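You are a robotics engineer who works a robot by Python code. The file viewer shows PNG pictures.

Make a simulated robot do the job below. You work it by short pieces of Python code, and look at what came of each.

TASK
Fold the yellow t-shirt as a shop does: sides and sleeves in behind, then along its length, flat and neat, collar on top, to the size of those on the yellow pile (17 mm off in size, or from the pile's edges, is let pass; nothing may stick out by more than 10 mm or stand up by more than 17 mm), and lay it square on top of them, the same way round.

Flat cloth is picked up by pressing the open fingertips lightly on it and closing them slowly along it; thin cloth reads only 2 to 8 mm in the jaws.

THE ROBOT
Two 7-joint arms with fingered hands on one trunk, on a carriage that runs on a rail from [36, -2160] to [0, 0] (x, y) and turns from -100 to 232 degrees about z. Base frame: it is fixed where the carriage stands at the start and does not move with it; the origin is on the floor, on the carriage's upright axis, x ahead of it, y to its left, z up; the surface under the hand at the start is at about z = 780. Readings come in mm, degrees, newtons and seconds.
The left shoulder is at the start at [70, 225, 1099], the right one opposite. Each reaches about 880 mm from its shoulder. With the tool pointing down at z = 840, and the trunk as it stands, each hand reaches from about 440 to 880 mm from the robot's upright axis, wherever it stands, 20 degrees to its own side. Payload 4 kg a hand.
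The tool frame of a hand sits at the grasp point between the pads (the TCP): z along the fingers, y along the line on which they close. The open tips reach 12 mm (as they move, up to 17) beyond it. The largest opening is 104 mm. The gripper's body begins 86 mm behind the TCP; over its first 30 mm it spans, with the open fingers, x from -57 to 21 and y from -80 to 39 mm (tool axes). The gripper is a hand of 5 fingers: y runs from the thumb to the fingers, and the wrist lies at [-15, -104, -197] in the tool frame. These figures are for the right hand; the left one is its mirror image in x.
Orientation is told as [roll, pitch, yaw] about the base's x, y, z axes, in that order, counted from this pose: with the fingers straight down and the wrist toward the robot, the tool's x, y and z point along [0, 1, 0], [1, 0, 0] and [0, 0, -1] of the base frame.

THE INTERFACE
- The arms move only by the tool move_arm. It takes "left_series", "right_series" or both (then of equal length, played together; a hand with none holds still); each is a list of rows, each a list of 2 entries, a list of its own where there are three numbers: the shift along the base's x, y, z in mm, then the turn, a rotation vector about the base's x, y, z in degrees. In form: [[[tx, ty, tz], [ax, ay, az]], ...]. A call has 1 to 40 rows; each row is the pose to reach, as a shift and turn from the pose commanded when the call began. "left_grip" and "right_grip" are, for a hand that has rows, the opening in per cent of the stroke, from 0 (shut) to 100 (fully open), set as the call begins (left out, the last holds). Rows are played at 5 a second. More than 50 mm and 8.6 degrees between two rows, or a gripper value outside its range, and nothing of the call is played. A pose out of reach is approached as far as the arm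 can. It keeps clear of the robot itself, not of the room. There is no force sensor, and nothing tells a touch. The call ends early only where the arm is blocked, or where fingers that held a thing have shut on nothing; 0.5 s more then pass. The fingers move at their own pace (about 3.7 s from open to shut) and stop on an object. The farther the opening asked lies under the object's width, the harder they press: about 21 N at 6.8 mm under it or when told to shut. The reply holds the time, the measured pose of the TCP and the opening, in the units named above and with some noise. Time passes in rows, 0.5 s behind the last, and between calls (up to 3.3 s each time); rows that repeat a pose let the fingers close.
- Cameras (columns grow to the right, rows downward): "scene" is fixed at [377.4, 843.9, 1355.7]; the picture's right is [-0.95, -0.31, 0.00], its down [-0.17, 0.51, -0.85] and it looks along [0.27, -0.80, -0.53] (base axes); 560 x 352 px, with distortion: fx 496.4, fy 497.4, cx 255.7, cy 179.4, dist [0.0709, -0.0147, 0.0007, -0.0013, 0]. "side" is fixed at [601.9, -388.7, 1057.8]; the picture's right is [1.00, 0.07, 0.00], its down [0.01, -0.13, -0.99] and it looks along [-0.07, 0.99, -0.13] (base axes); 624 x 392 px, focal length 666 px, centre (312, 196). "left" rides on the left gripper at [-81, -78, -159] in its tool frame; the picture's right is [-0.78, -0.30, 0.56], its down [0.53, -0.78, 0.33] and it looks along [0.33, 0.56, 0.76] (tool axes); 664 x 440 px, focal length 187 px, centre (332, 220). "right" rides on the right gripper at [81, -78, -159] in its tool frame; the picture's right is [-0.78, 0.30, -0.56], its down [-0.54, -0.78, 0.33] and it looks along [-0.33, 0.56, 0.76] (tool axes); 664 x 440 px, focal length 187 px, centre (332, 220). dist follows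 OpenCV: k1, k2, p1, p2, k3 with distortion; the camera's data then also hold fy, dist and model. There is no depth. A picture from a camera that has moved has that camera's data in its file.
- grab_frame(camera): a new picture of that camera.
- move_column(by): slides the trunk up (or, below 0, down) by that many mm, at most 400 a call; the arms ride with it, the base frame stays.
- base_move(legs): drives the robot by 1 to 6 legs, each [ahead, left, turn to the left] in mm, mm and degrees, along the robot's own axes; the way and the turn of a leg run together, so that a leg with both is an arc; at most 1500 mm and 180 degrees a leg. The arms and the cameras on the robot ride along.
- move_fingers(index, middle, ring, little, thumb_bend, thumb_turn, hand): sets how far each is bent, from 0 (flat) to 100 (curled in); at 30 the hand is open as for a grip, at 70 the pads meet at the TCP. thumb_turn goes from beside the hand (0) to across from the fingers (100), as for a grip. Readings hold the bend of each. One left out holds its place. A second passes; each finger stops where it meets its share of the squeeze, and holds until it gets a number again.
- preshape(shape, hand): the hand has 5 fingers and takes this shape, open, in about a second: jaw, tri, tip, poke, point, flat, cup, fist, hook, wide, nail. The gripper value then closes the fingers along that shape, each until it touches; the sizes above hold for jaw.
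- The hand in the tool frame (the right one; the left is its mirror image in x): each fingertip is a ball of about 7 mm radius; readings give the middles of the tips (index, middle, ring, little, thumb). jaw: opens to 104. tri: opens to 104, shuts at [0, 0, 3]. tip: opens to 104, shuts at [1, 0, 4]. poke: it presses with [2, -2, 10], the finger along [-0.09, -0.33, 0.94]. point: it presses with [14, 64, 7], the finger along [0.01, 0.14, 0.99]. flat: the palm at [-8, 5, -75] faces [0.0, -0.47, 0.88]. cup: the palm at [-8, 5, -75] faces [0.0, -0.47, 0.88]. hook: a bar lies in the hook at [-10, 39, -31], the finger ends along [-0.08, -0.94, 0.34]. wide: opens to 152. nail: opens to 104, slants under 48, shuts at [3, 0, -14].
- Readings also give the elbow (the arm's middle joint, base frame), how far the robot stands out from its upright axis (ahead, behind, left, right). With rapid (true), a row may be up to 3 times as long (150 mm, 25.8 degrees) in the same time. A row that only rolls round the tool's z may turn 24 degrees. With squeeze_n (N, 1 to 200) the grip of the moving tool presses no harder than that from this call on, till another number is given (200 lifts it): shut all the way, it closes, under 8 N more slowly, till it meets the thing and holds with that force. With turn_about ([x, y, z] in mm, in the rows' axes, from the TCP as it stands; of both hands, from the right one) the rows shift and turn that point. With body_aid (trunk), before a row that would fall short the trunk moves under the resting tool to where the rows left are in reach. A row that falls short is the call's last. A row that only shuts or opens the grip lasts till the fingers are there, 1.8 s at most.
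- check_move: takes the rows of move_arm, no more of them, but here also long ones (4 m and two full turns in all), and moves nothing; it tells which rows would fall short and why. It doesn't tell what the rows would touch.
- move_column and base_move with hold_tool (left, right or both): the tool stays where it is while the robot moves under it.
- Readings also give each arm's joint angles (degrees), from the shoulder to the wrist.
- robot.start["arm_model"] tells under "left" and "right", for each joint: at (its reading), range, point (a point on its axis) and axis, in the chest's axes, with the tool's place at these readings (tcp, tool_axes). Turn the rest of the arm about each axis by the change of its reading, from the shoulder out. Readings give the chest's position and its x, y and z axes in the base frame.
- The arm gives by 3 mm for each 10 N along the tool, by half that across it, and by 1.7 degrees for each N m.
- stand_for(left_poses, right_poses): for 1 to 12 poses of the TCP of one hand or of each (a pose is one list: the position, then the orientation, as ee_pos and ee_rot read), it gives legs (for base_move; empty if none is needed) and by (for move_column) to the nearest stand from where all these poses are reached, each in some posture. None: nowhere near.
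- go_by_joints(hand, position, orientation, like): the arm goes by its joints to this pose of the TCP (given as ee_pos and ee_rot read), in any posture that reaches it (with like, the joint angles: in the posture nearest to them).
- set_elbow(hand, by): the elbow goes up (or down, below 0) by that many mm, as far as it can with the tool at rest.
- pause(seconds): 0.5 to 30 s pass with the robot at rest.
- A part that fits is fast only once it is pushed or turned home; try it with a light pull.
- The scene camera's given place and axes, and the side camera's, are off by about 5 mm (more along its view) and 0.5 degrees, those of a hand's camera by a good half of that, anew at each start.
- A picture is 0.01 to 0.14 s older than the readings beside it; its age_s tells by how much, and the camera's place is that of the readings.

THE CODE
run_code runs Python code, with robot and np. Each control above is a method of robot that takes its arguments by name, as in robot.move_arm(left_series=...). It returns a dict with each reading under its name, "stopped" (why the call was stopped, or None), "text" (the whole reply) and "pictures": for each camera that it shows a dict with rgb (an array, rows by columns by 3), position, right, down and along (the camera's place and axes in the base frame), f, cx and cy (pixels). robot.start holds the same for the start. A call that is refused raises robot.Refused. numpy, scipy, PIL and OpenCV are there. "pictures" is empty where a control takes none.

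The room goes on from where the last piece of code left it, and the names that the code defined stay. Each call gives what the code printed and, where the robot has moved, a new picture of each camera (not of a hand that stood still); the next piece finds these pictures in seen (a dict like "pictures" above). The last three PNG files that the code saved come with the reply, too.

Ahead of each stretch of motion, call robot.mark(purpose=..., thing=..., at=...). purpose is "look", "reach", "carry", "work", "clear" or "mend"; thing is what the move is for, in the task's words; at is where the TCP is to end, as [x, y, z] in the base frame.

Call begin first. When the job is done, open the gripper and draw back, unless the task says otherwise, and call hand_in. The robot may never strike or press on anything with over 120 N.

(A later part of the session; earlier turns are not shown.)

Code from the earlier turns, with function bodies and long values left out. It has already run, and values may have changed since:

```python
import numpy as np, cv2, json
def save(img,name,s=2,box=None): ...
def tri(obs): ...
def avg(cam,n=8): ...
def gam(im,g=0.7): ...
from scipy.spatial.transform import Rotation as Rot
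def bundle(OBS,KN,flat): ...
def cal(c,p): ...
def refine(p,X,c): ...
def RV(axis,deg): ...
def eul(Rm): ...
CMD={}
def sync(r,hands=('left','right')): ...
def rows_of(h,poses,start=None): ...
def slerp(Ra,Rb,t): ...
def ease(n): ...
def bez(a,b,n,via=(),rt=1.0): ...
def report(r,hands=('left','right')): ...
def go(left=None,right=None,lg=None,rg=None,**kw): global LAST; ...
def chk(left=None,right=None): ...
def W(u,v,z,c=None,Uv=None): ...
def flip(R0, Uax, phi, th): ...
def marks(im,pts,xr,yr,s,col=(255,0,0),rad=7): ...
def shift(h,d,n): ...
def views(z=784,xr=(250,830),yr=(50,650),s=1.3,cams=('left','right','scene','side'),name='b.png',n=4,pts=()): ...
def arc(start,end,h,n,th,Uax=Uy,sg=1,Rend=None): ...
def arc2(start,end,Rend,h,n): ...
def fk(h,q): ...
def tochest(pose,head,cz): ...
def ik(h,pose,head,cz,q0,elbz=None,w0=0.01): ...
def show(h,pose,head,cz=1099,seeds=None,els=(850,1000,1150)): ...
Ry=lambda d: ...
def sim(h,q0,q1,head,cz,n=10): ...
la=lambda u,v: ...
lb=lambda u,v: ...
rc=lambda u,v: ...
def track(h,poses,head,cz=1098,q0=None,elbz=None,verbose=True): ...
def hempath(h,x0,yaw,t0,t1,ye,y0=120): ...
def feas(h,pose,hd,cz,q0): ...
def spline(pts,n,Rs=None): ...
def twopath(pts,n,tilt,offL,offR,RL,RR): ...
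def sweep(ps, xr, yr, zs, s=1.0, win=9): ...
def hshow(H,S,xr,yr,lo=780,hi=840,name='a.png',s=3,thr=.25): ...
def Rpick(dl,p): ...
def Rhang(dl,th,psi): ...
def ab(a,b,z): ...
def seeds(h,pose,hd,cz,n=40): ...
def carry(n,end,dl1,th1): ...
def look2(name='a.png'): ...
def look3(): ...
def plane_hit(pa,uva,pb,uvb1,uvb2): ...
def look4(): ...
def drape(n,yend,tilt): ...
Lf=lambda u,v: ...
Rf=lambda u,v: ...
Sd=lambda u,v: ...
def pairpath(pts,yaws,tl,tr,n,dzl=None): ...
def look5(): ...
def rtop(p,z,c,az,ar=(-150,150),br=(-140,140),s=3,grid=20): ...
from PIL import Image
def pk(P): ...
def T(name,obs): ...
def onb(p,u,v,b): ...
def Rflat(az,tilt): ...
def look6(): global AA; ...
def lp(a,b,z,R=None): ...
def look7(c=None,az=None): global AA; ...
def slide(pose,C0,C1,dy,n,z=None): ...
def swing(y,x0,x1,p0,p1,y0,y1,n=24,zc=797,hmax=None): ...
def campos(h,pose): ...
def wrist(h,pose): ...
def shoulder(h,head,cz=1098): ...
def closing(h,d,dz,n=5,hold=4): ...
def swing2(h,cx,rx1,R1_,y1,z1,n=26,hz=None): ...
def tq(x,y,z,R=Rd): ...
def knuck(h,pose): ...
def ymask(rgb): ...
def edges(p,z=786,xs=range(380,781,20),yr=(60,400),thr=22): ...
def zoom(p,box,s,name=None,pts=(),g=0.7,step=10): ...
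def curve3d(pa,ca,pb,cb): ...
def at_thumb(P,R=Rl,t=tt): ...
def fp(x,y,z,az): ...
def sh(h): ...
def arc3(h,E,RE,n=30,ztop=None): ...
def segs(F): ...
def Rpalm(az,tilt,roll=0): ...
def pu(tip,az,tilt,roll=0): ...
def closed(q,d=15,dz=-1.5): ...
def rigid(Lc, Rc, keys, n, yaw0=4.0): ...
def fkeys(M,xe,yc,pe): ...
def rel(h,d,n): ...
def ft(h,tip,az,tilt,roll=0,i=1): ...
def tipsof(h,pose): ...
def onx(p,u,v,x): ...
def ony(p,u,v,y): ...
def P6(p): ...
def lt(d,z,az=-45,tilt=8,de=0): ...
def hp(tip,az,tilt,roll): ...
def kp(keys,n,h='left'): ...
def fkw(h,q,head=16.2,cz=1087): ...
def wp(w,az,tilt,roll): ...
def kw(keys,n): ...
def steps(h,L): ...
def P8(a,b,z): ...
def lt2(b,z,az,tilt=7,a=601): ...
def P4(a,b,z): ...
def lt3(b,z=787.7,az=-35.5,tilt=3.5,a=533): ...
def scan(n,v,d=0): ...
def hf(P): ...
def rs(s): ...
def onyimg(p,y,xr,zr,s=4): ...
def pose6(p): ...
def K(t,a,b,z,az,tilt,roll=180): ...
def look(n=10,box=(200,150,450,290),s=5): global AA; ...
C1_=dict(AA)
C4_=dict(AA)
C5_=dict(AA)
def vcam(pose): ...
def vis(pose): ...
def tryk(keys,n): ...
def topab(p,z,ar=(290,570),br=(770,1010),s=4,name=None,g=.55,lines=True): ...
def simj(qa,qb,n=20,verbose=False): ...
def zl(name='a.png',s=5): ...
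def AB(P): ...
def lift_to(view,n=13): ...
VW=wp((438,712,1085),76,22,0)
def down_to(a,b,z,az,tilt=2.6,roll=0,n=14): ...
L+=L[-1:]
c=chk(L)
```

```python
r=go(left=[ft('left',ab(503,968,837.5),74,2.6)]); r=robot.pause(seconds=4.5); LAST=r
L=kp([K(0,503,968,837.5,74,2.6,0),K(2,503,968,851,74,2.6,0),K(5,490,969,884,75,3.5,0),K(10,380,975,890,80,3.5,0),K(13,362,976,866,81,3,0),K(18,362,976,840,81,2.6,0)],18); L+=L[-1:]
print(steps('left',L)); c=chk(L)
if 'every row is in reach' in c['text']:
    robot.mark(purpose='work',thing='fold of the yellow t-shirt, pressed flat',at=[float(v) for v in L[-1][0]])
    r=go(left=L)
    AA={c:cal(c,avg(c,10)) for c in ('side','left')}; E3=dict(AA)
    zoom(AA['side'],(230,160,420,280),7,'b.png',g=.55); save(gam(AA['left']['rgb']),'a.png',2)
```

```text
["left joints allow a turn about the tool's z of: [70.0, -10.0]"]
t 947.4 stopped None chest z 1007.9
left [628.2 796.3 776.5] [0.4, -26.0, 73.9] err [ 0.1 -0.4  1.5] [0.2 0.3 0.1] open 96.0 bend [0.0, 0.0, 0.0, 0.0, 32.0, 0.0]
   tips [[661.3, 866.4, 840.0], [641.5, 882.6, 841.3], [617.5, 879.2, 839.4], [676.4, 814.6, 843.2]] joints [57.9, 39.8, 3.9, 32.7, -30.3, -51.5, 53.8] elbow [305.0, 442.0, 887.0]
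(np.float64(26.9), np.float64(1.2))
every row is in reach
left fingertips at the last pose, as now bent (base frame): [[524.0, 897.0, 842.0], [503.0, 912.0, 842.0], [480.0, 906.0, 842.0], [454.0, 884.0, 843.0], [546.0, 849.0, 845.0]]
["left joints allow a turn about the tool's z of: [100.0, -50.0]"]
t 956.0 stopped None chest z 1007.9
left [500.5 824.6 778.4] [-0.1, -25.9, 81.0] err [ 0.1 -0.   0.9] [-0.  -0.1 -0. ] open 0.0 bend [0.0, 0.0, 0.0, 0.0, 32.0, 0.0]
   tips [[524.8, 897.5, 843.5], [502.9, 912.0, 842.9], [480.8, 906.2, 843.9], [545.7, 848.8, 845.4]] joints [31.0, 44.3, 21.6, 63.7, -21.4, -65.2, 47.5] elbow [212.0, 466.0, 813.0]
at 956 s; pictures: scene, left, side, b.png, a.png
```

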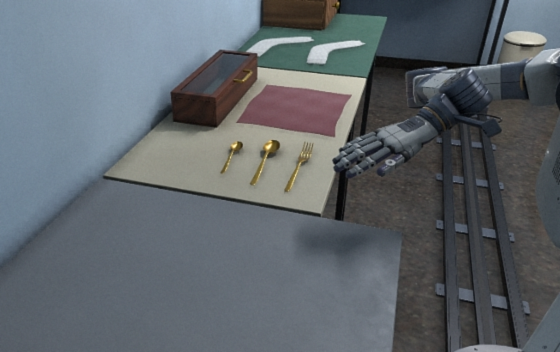

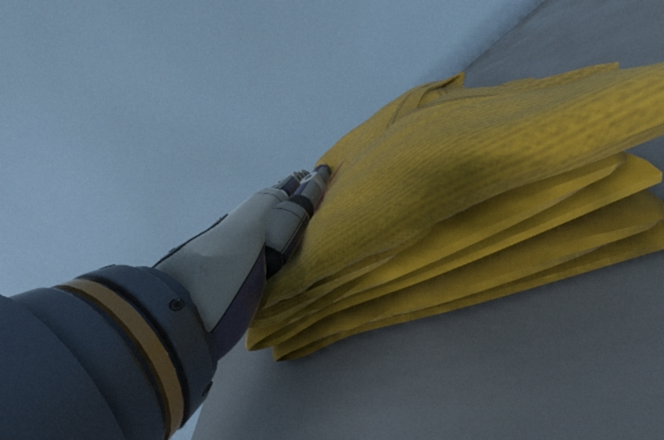

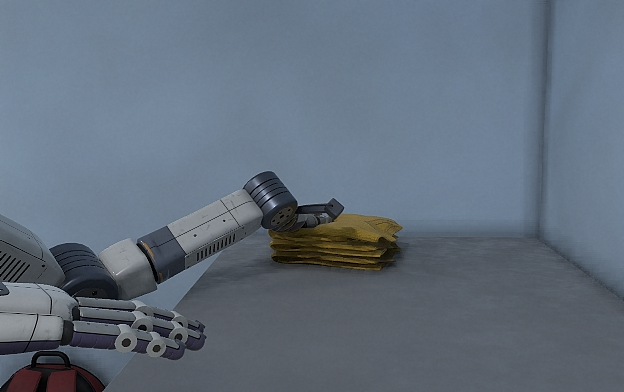

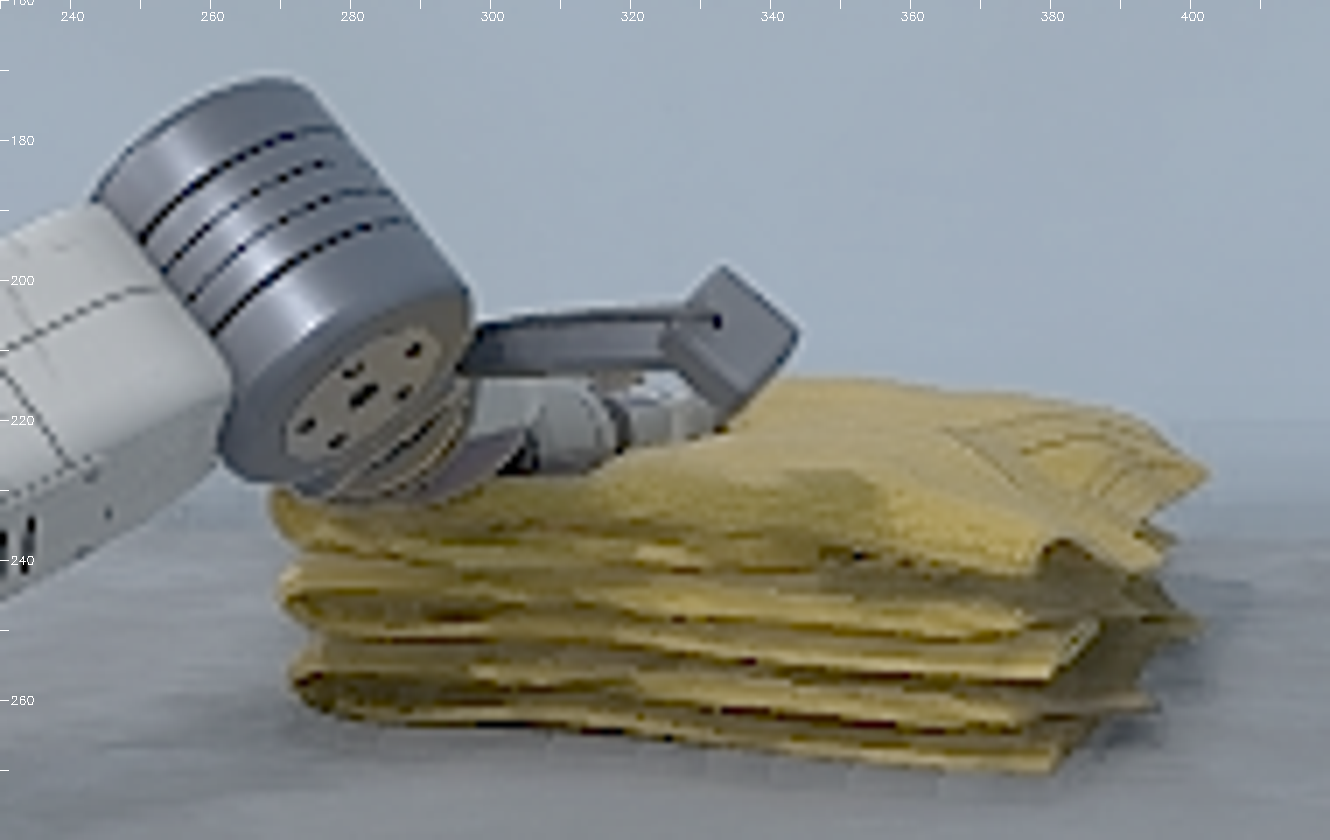

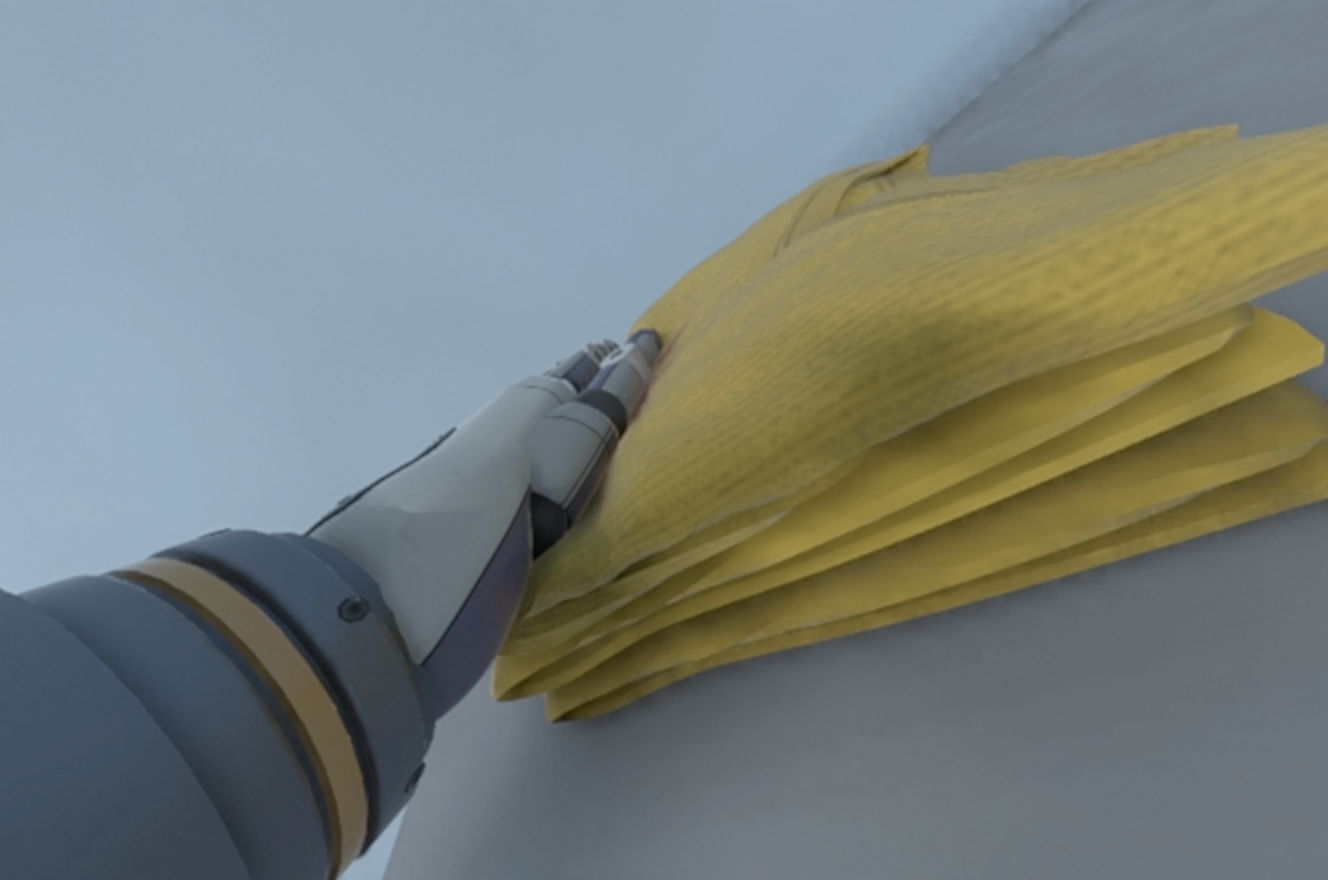

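```python
P0_=ft('left',ab(362,976,836.5),81,2.6)
L=[ft('left',ab(362,976,838),81,2.6),P0_,P0_]+slide(P0_,ab(510,888,0),ab(508.5,888,0),2.0,6)
r=go(left=L)
AA={c:cal(c,avg(c,10)) for c in ('side','left')}
zoom(AA['side'],(230,160,420,280),7,'b.png',g=.55); save(gam(AA['left']['rgb']),'a.png',2)
```

```text
["left joints allow a turn about the tool's z of: [110.0, -50.0]"]
t 958.6 stopped None chest z 1007.9
left [498.6 820.7 776.4] [-0.2, -26.1, 83.0] err [0.3 0.6 2.4] [ 0.2 -0.2 -0.1] open 0.0 bend [0.0, 0.0, 0.0, 0.0, 72.0, 0.0]
   tips [[519.3, 894.9, 840.1], [499.6, 908.4, 840.2], [475.1, 901.4, 839.4], [542.1, 844.9, 844.0]] joints [31.0, 43.6, 21.4, 64.1, -23.5, -66.6, 49.5] elbow [214.0, 463.0, 811.0]
at 959 s; pictures: scene, left, side, b.png, a.png
```

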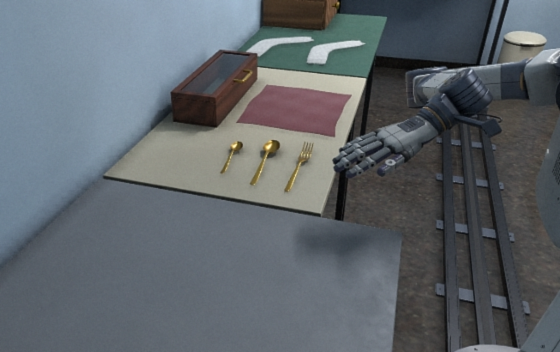

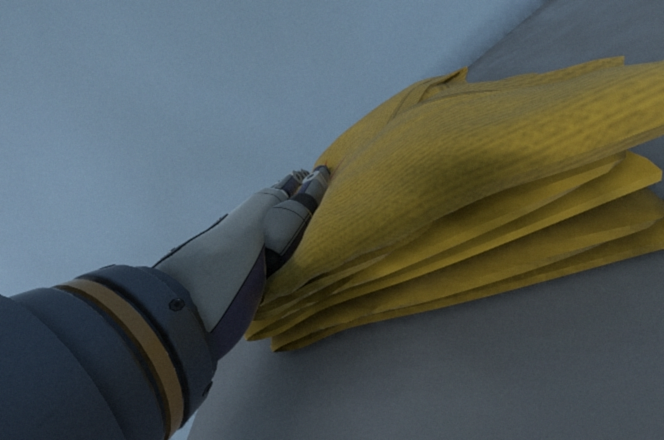

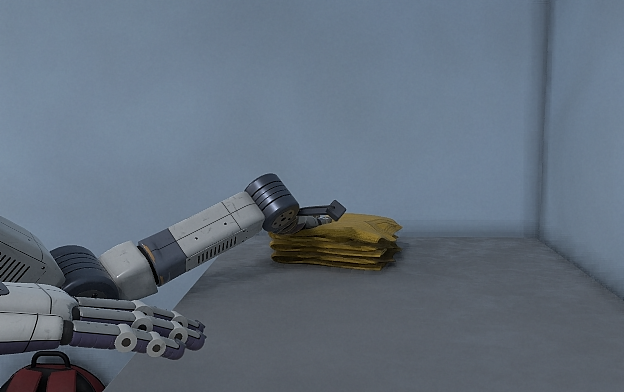

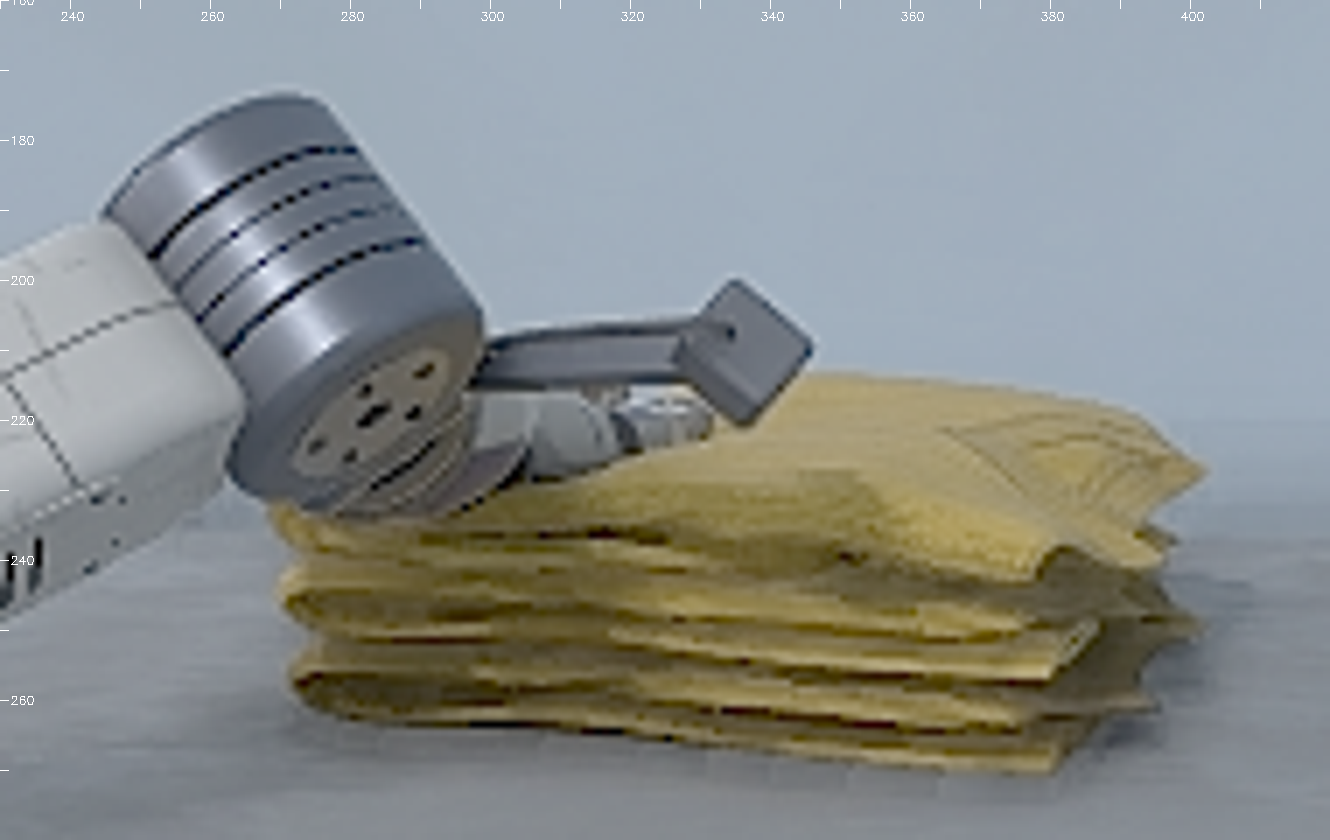

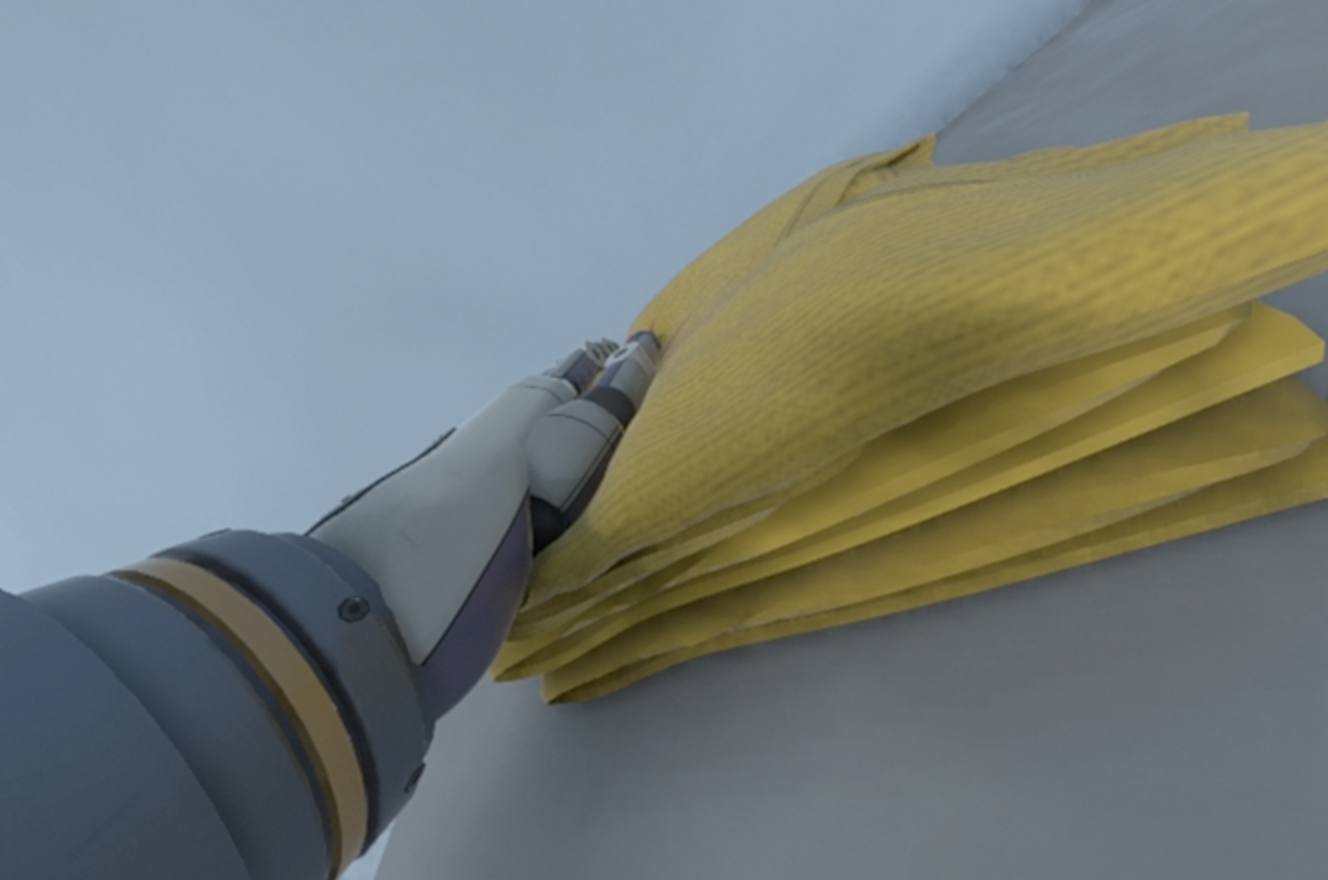

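```python
r=robot.pause(seconds=4.5); LAST=r
L=lift_to(VW,11); c=chk(L)
if 'every row is in reach' in c['text']:
    robot.mark(purpose='clear',thing='folded yellow t-shirt on the pile',at=[float(v) for v in VW[0]])
    r=go(left=L)
    AA={c:cal(c,avg(c,20)) for c in ('side','left')}; E4=dict(AA)
    zl(); zoom(AA['side'],(250,190,420,280),8,'b.png',g=.55)
    Image.fromarray(np.concatenate([topab(AA['left'],z,s=3) for z in (828,843)],1)).save('c.png')
```

```text
every row is in reach
left fingertips at the last pose, as now bent (base frame): [[517.0, 917.0, 936.0], [497.0, 933.0, 932.0], [473.0, 929.0, 937.0], [448.0, 913.0, 945.0], [534.0, 870.0, 954.0]]
["left joints allow a turn about the tool's z of: [60.0, -40.0]"]
t 966.1 stopped None chest z 1007.8
left [482.8 830.3 901.1] [0.2, -6.6, 76.2] err [-0.1  0.   0.1] [0.1 0.2 0.2] open 96.0 bend [1.0, 0.0, 0.0, 0.0, 70.0, 0.0]
   tips [[516.9, 918.2, 937.5], [497.7, 932.4, 932.9], [472.8, 928.5, 936.4], [535.0, 869.5, 954.5]] joints [60.9, 53.0, 16.4, 50.5, -9.9, -83.1, 22.5] elbow [258.0, 498.0, 927.0]
at 966 s; pictures: scene, left, side, a.png, b.png, c.png
```

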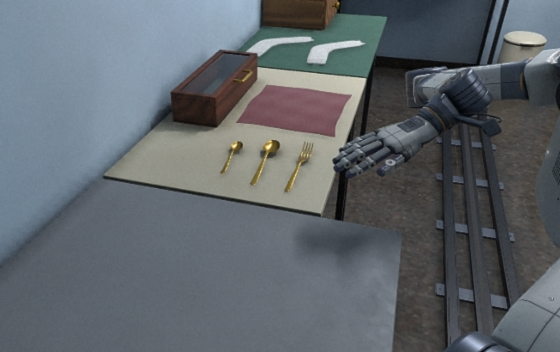

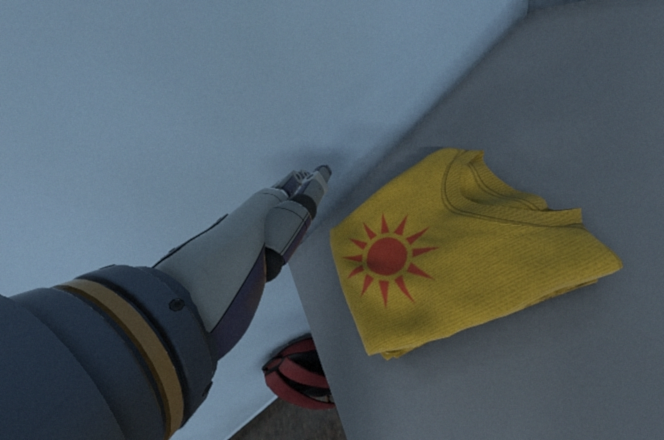

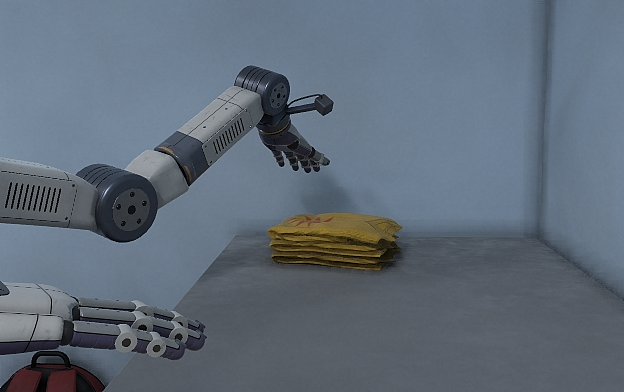

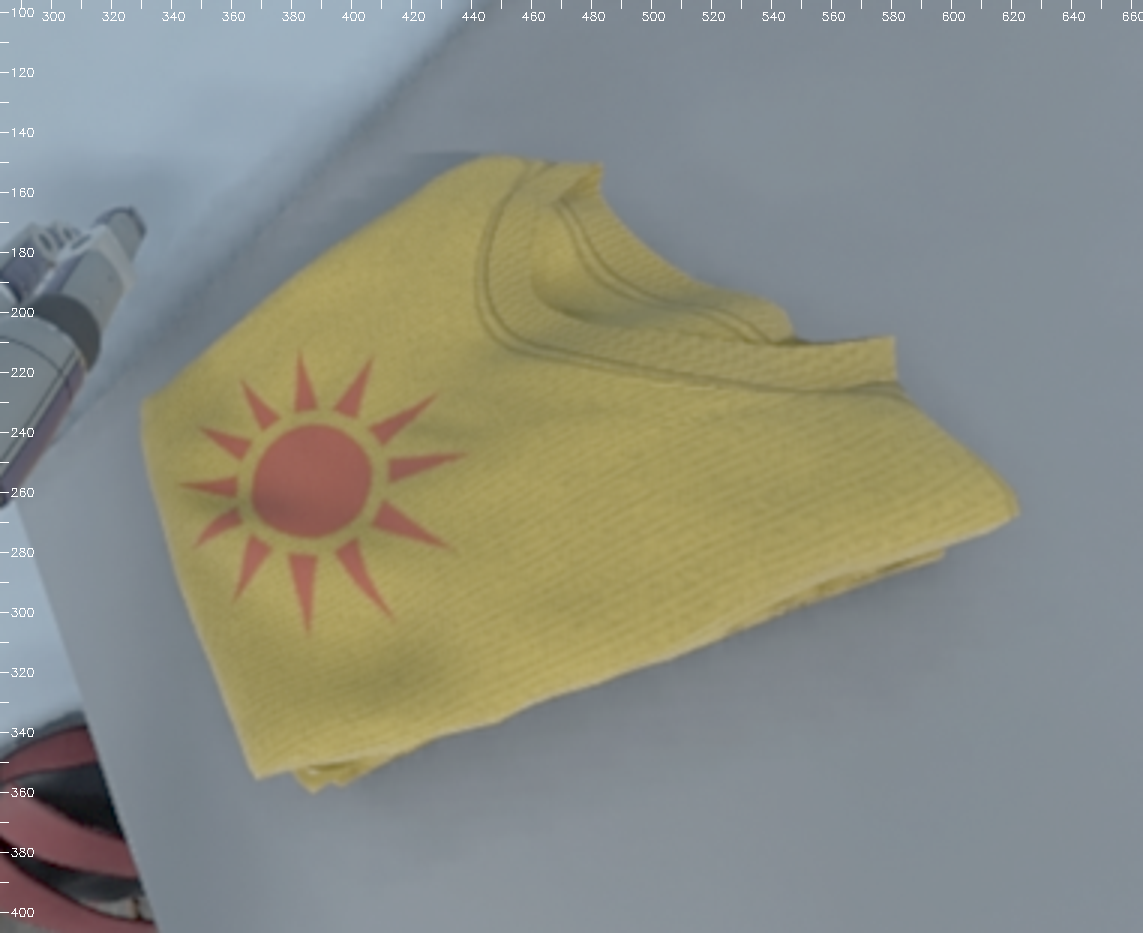

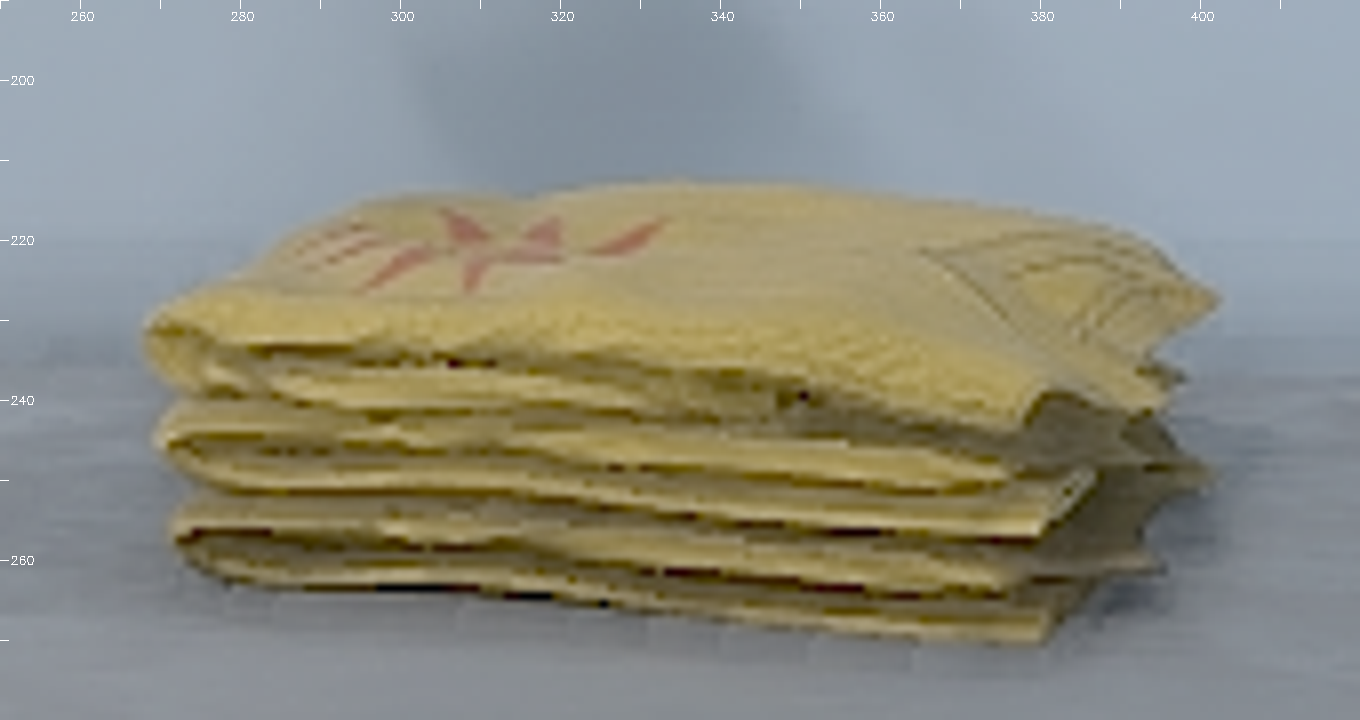

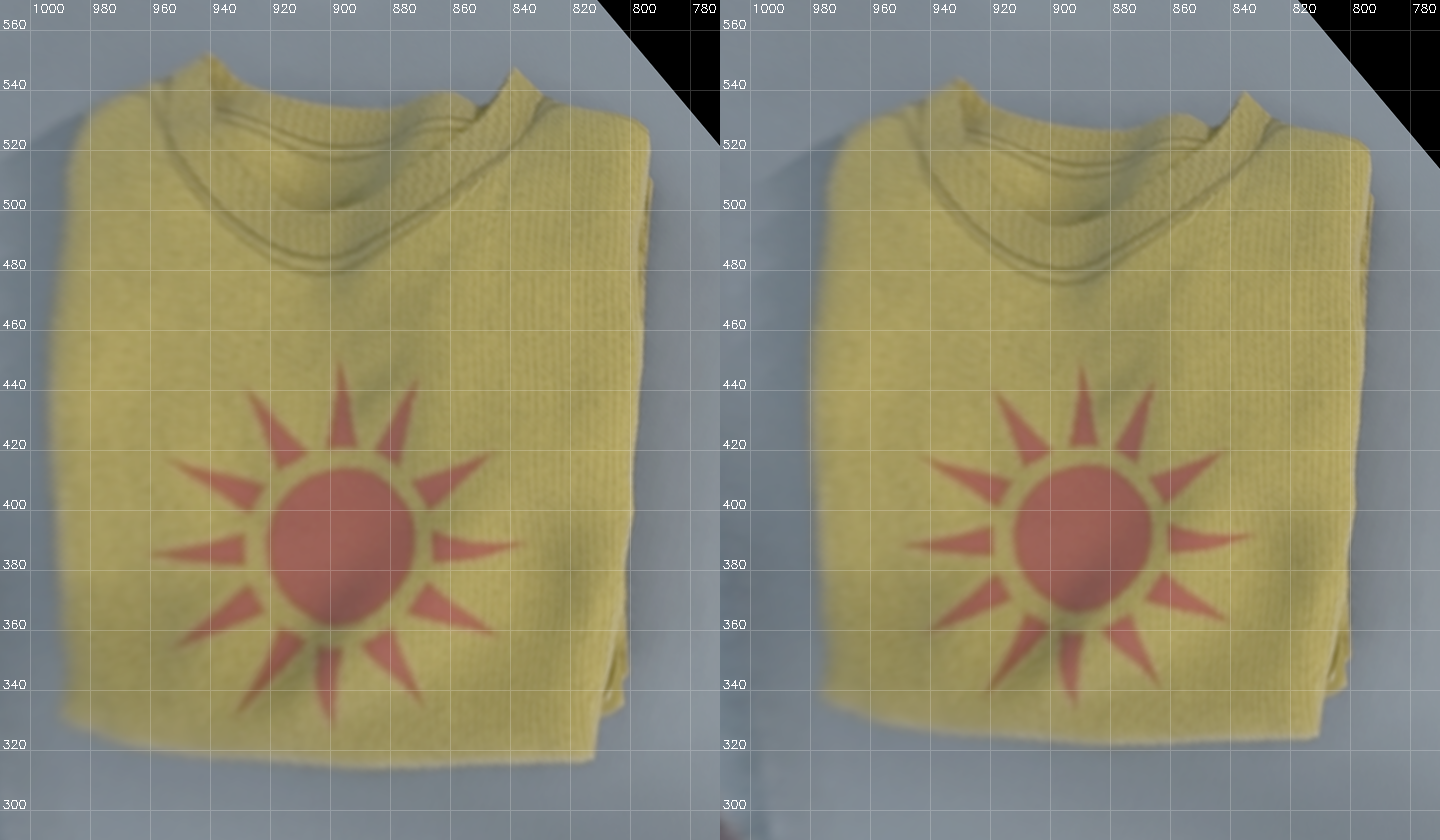

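```python
Image.fromarray(np.concatenate([topab(C4_['left'],816,s=3),topab(C1_['left'],816,s=3)],1)).save('a.png')
p2,sd=E4['left'],E4['side']
for k,a,b in [('R nose',(368,355),(268.3,230.5)),('R shoulder',(622.5,267),(377,243.5)),('R tip',(581,208),(395.5,241)),('L tip',(484,150),(402.5,227.3)),('neck',(455,208),(364.5,221)),('ray l',(383,212),(305,216))]:
    P,e=tri([(p2,*a),(sd,*b)]); print(k,AB(P),e)
for u,v in [(300,214.3),(335,212.7),(350,213),(380,216)]: print(u,[AB(ony(sd,u,v,y)).tolist() for y in (860,880,895)])
sd0=C1_['side']
for u,v in [(300,225),(335,225.3)]: print('pile',u,[AB(ony(sd0,u,v,y)).tolist() for y in (880,900)])
# pile corners from two views
for k,obs in [('pile L nose',[(C4_['left'],294,9),(C5_['left'],321,84)]),('pile R nose',[(C4_['left'],117,143),(C5_['left'],180,183)]),('pile L shoulder',[(C1_['left'],316,84),(sd0,389,229)]),('pile R shoulder',[(C1_['left'],211,180),(sd0,376,249.5)])]:
    P,e=tri(obs); print(k,AB(P),e)
```

```text
R nose [323.3 811.5 840.4] [array([ 0.1, -0.1]), array([-0.1, -0. ])]
R shoulder [521.8 793.3 830.5] [array([-5.2,  3.9]), array([ 2. , -0.8])]
R tip [546.6 838.2 826.2] [array([-2. ,  1.9]), array([ 0.9, -0.5])]
L tip [549.3 936.6 832.4] [array([-0.6,  1. ]), array([ 0.5, -0.3])]
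neck [481.2 889.6 848.7] [array([ 1.4, -1.7]), array([-1.1,  0.4])]
ray l [391.9 925.1 853.9] [array([-13.9,  18. ]), array([14.7, -2.1])]
300 [[354.0, 922.5, 852.4], [349.2, 942.0, 849.1], [345.6, 956.6, 846.6]]
335 [[420.3, 932.4, 856.0], [416.5, 952.0, 852.8], [413.7, 966.8, 850.3]]
350 [[448.5, 936.6, 855.7], [445.2, 956.3, 852.4], [442.8, 971.1, 850.0]]
380 [[504.8, 945.0, 850.3], [502.4, 964.9, 847.0], [500.6, 979.8, 844.5]]
pile 300 [[349.0, 941.9, 827.9], [344.3, 961.4, 824.3]]
pile 335 [[416.6, 952.0, 828.0], [412.8, 971.7, 824.3]]
pile L nose [329.1 971.9 812.9] [array([-0.3,  0.3]), array([ 0.3, -0.2])]
pile R nose [327.5 805.4 815.7] [array([-0.6,  0.6]), array([ 0.4, -0.5])]
pile L shoulder [517.5 981.5 816.7] [array([1.6, 1.8]), array([-0.4,  1.2])]
pile R shoulder [515.6 810.  816.6] [array([-1.6, -0.8]), array([ 0.5, -1. ])]
at 966 s; pictures: a.png
```

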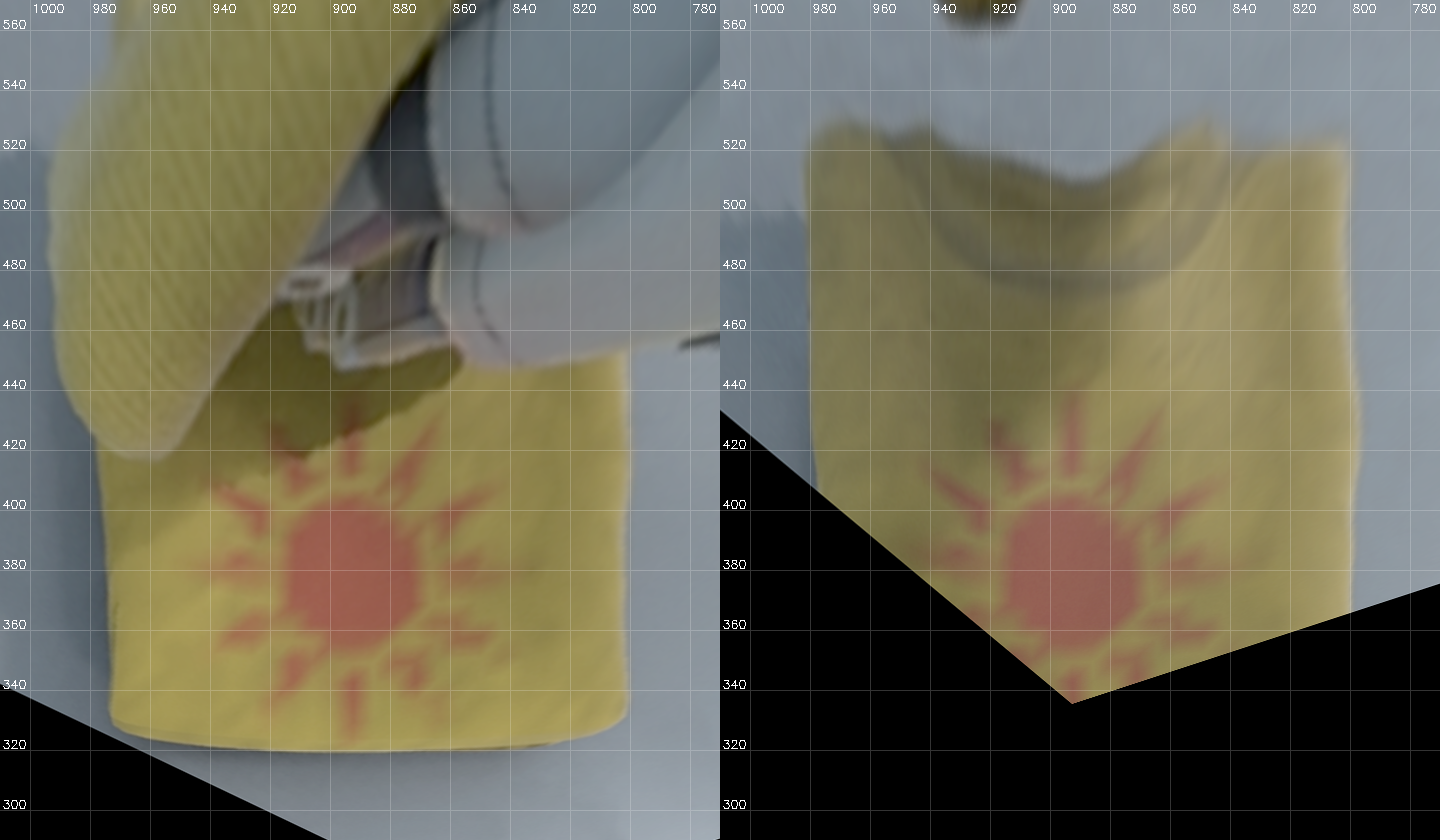

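```python
L=down_to(448,973,839,79,n=15); P0_=ft('left',ab(448,973,837.5),79,2.6); L+=[P0_,P0_]
L+=slide(P0_,ab(448,890,0),ab(445,894.5,0),3.0,7)
print(steps('left',L),np.linalg.norm(wrist('left',L[-1])-shoulder('left',-.5,1008))); c=chk(L)
if 'every row is in reach' in c['text']:
    robot.mark(purpose='work',thing='folded yellow t-shirt, squared on the pile and pressed',at=[float(v) for v in L[-1][0]])
    r=go(left=L)
    AA={c:cal(c,avg(c,10)) for c in ('side','left')}; E5=dict(AA)
    zoom(AA['side'],(250,160,440,280),7,'b.png',g=.55); zoom(AA['left'],(200,90,520,400),4,'a.png',g=.55)
```

```text
(np.float64(25.6), np.float64(2.9)) 633.2091394749513
every row is in reach
left fingertips at the last pose, as now bent (base frame): [[602.0, 887.0, 839.0], [582.0, 902.0, 838.0], [558.0, 895.0, 840.0], [534.0, 874.0, 841.0], [624.0, 838.0, 842.0]]
["left joints allow a turn about the tool's z of: [80.0, -20.0]"]
t 971.3 stopped None chest z 1007.8
left [580.5 813.7 777.2] [0.2, -26.2, 81.7] err [ 0.6 -0.6  2.2] [ 0.3  0.1 -0.2] open 96.0 bend [1.0, 0.0, 0.0, 0.0, 32.0, 0.0]
   tips [[603.4, 887.0, 842.9], [583.1, 899.6, 842.3], [560.9, 894.2, 841.4], [625.8, 838.0, 844.0]] joints [51.2, 41.8, 7.1, 41.0, -30.8, -59.4, 56.7] elbow [282.0, 451.0, 866.0]
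at 971 s; pictures: scene, left, side, b.png, a.png
```

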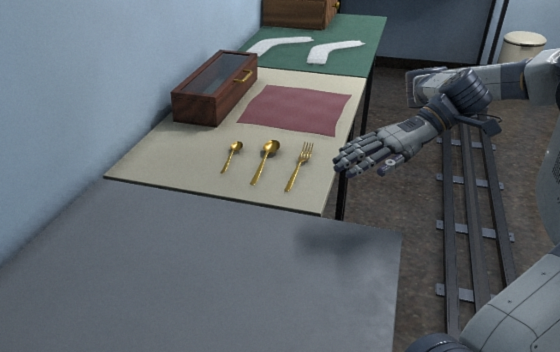

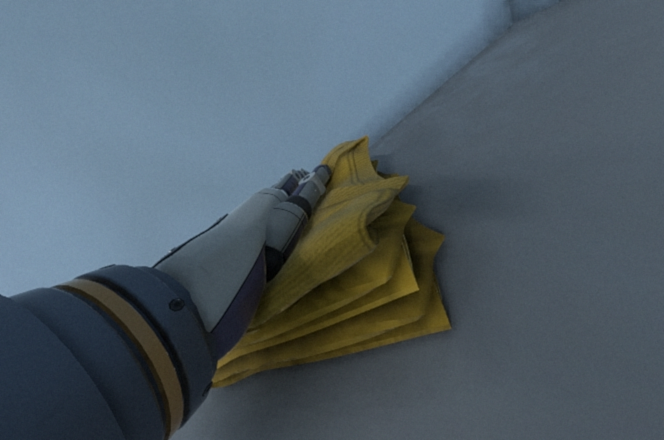

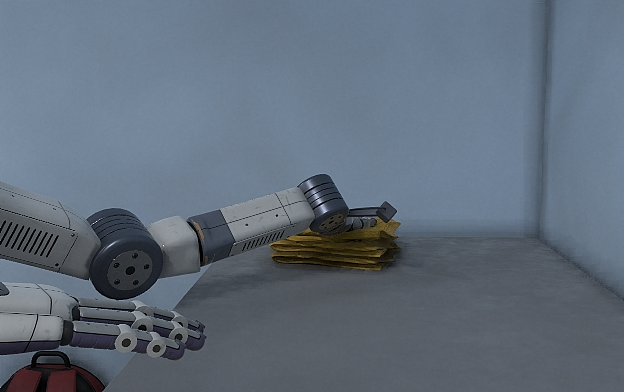

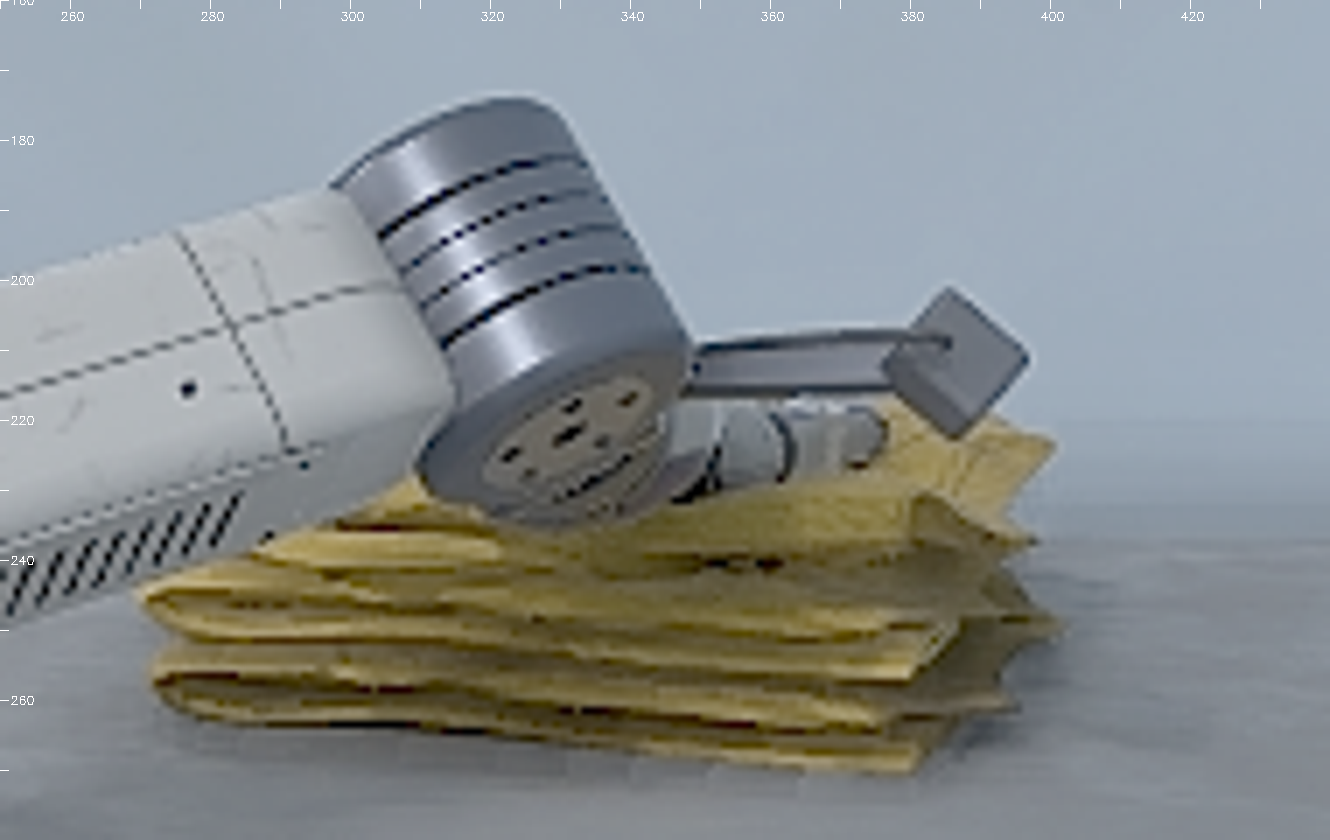

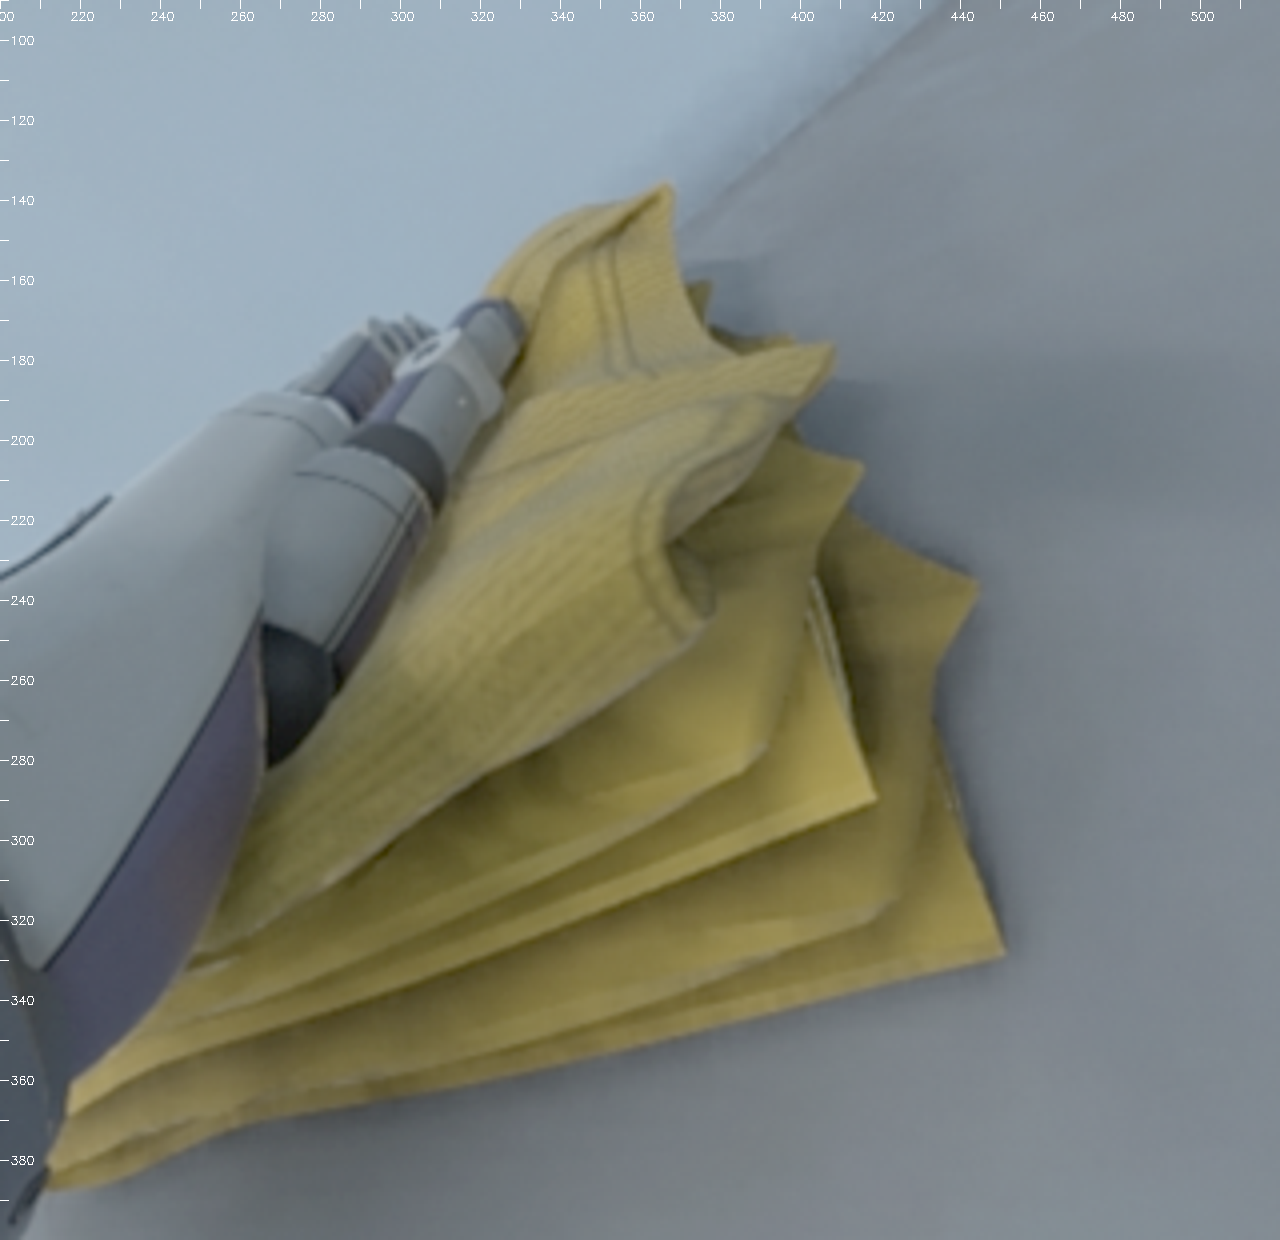

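```python
r=robot.pause(seconds=3.5); LAST=r
L=lift_to(VW,12); c=chk(L)
if 'every row is in reach' in c['text']:
    robot.mark(purpose='clear',thing='folded yellow t-shirt on the pile',at=[float(v) for v in VW[0]])
    r=go(left=L)
    AA={c:cal(c,avg(c,20)) for c in ('side','left')}; E6=dict(AA)
    zl(); zoom(AA['side'],(250,190,420,280),8,'b.png',g=.55)
    Image.fromarray(np.concatenate([topab(AA['left'],z,s=3) for z in (828,843)],1)).save('c.png')
```

```text
every row is in reach
left fingertips at the last pose, as now bent (base frame): [[516.0, 917.0, 937.0], [498.0, 933.0, 933.0], [475.0, 930.0, 936.0], [448.0, 913.0, 945.0], [535.0, 870.0, 954.0]]
["left joints allow a turn about the tool's z of: [60.0, -40.0]"]
t 978.0 stopped None chest z 1008.5
left [483.1 830.3 900.8] [0.0, -6.8, 76.0] err [ 0.2  0.  -0.2] [ 0.3 -0.1  0. ] open 96.0 bend [0.0, 0.0, 0.0, 0.0, 32.0, 0.0]
   tips [[516.2, 917.3, 935.6], [498.2, 931.9, 933.8], [474.8, 928.8, 936.7], [535.4, 869.8, 953.8]] joints [60.2, 53.2, 16.3, 51.0, -9.0, -83.0, 22.7] elbow [257.0, 499.0, 926.0]
at 978 s; pictures: scene, left, side, a.png, b.png, c.png
```

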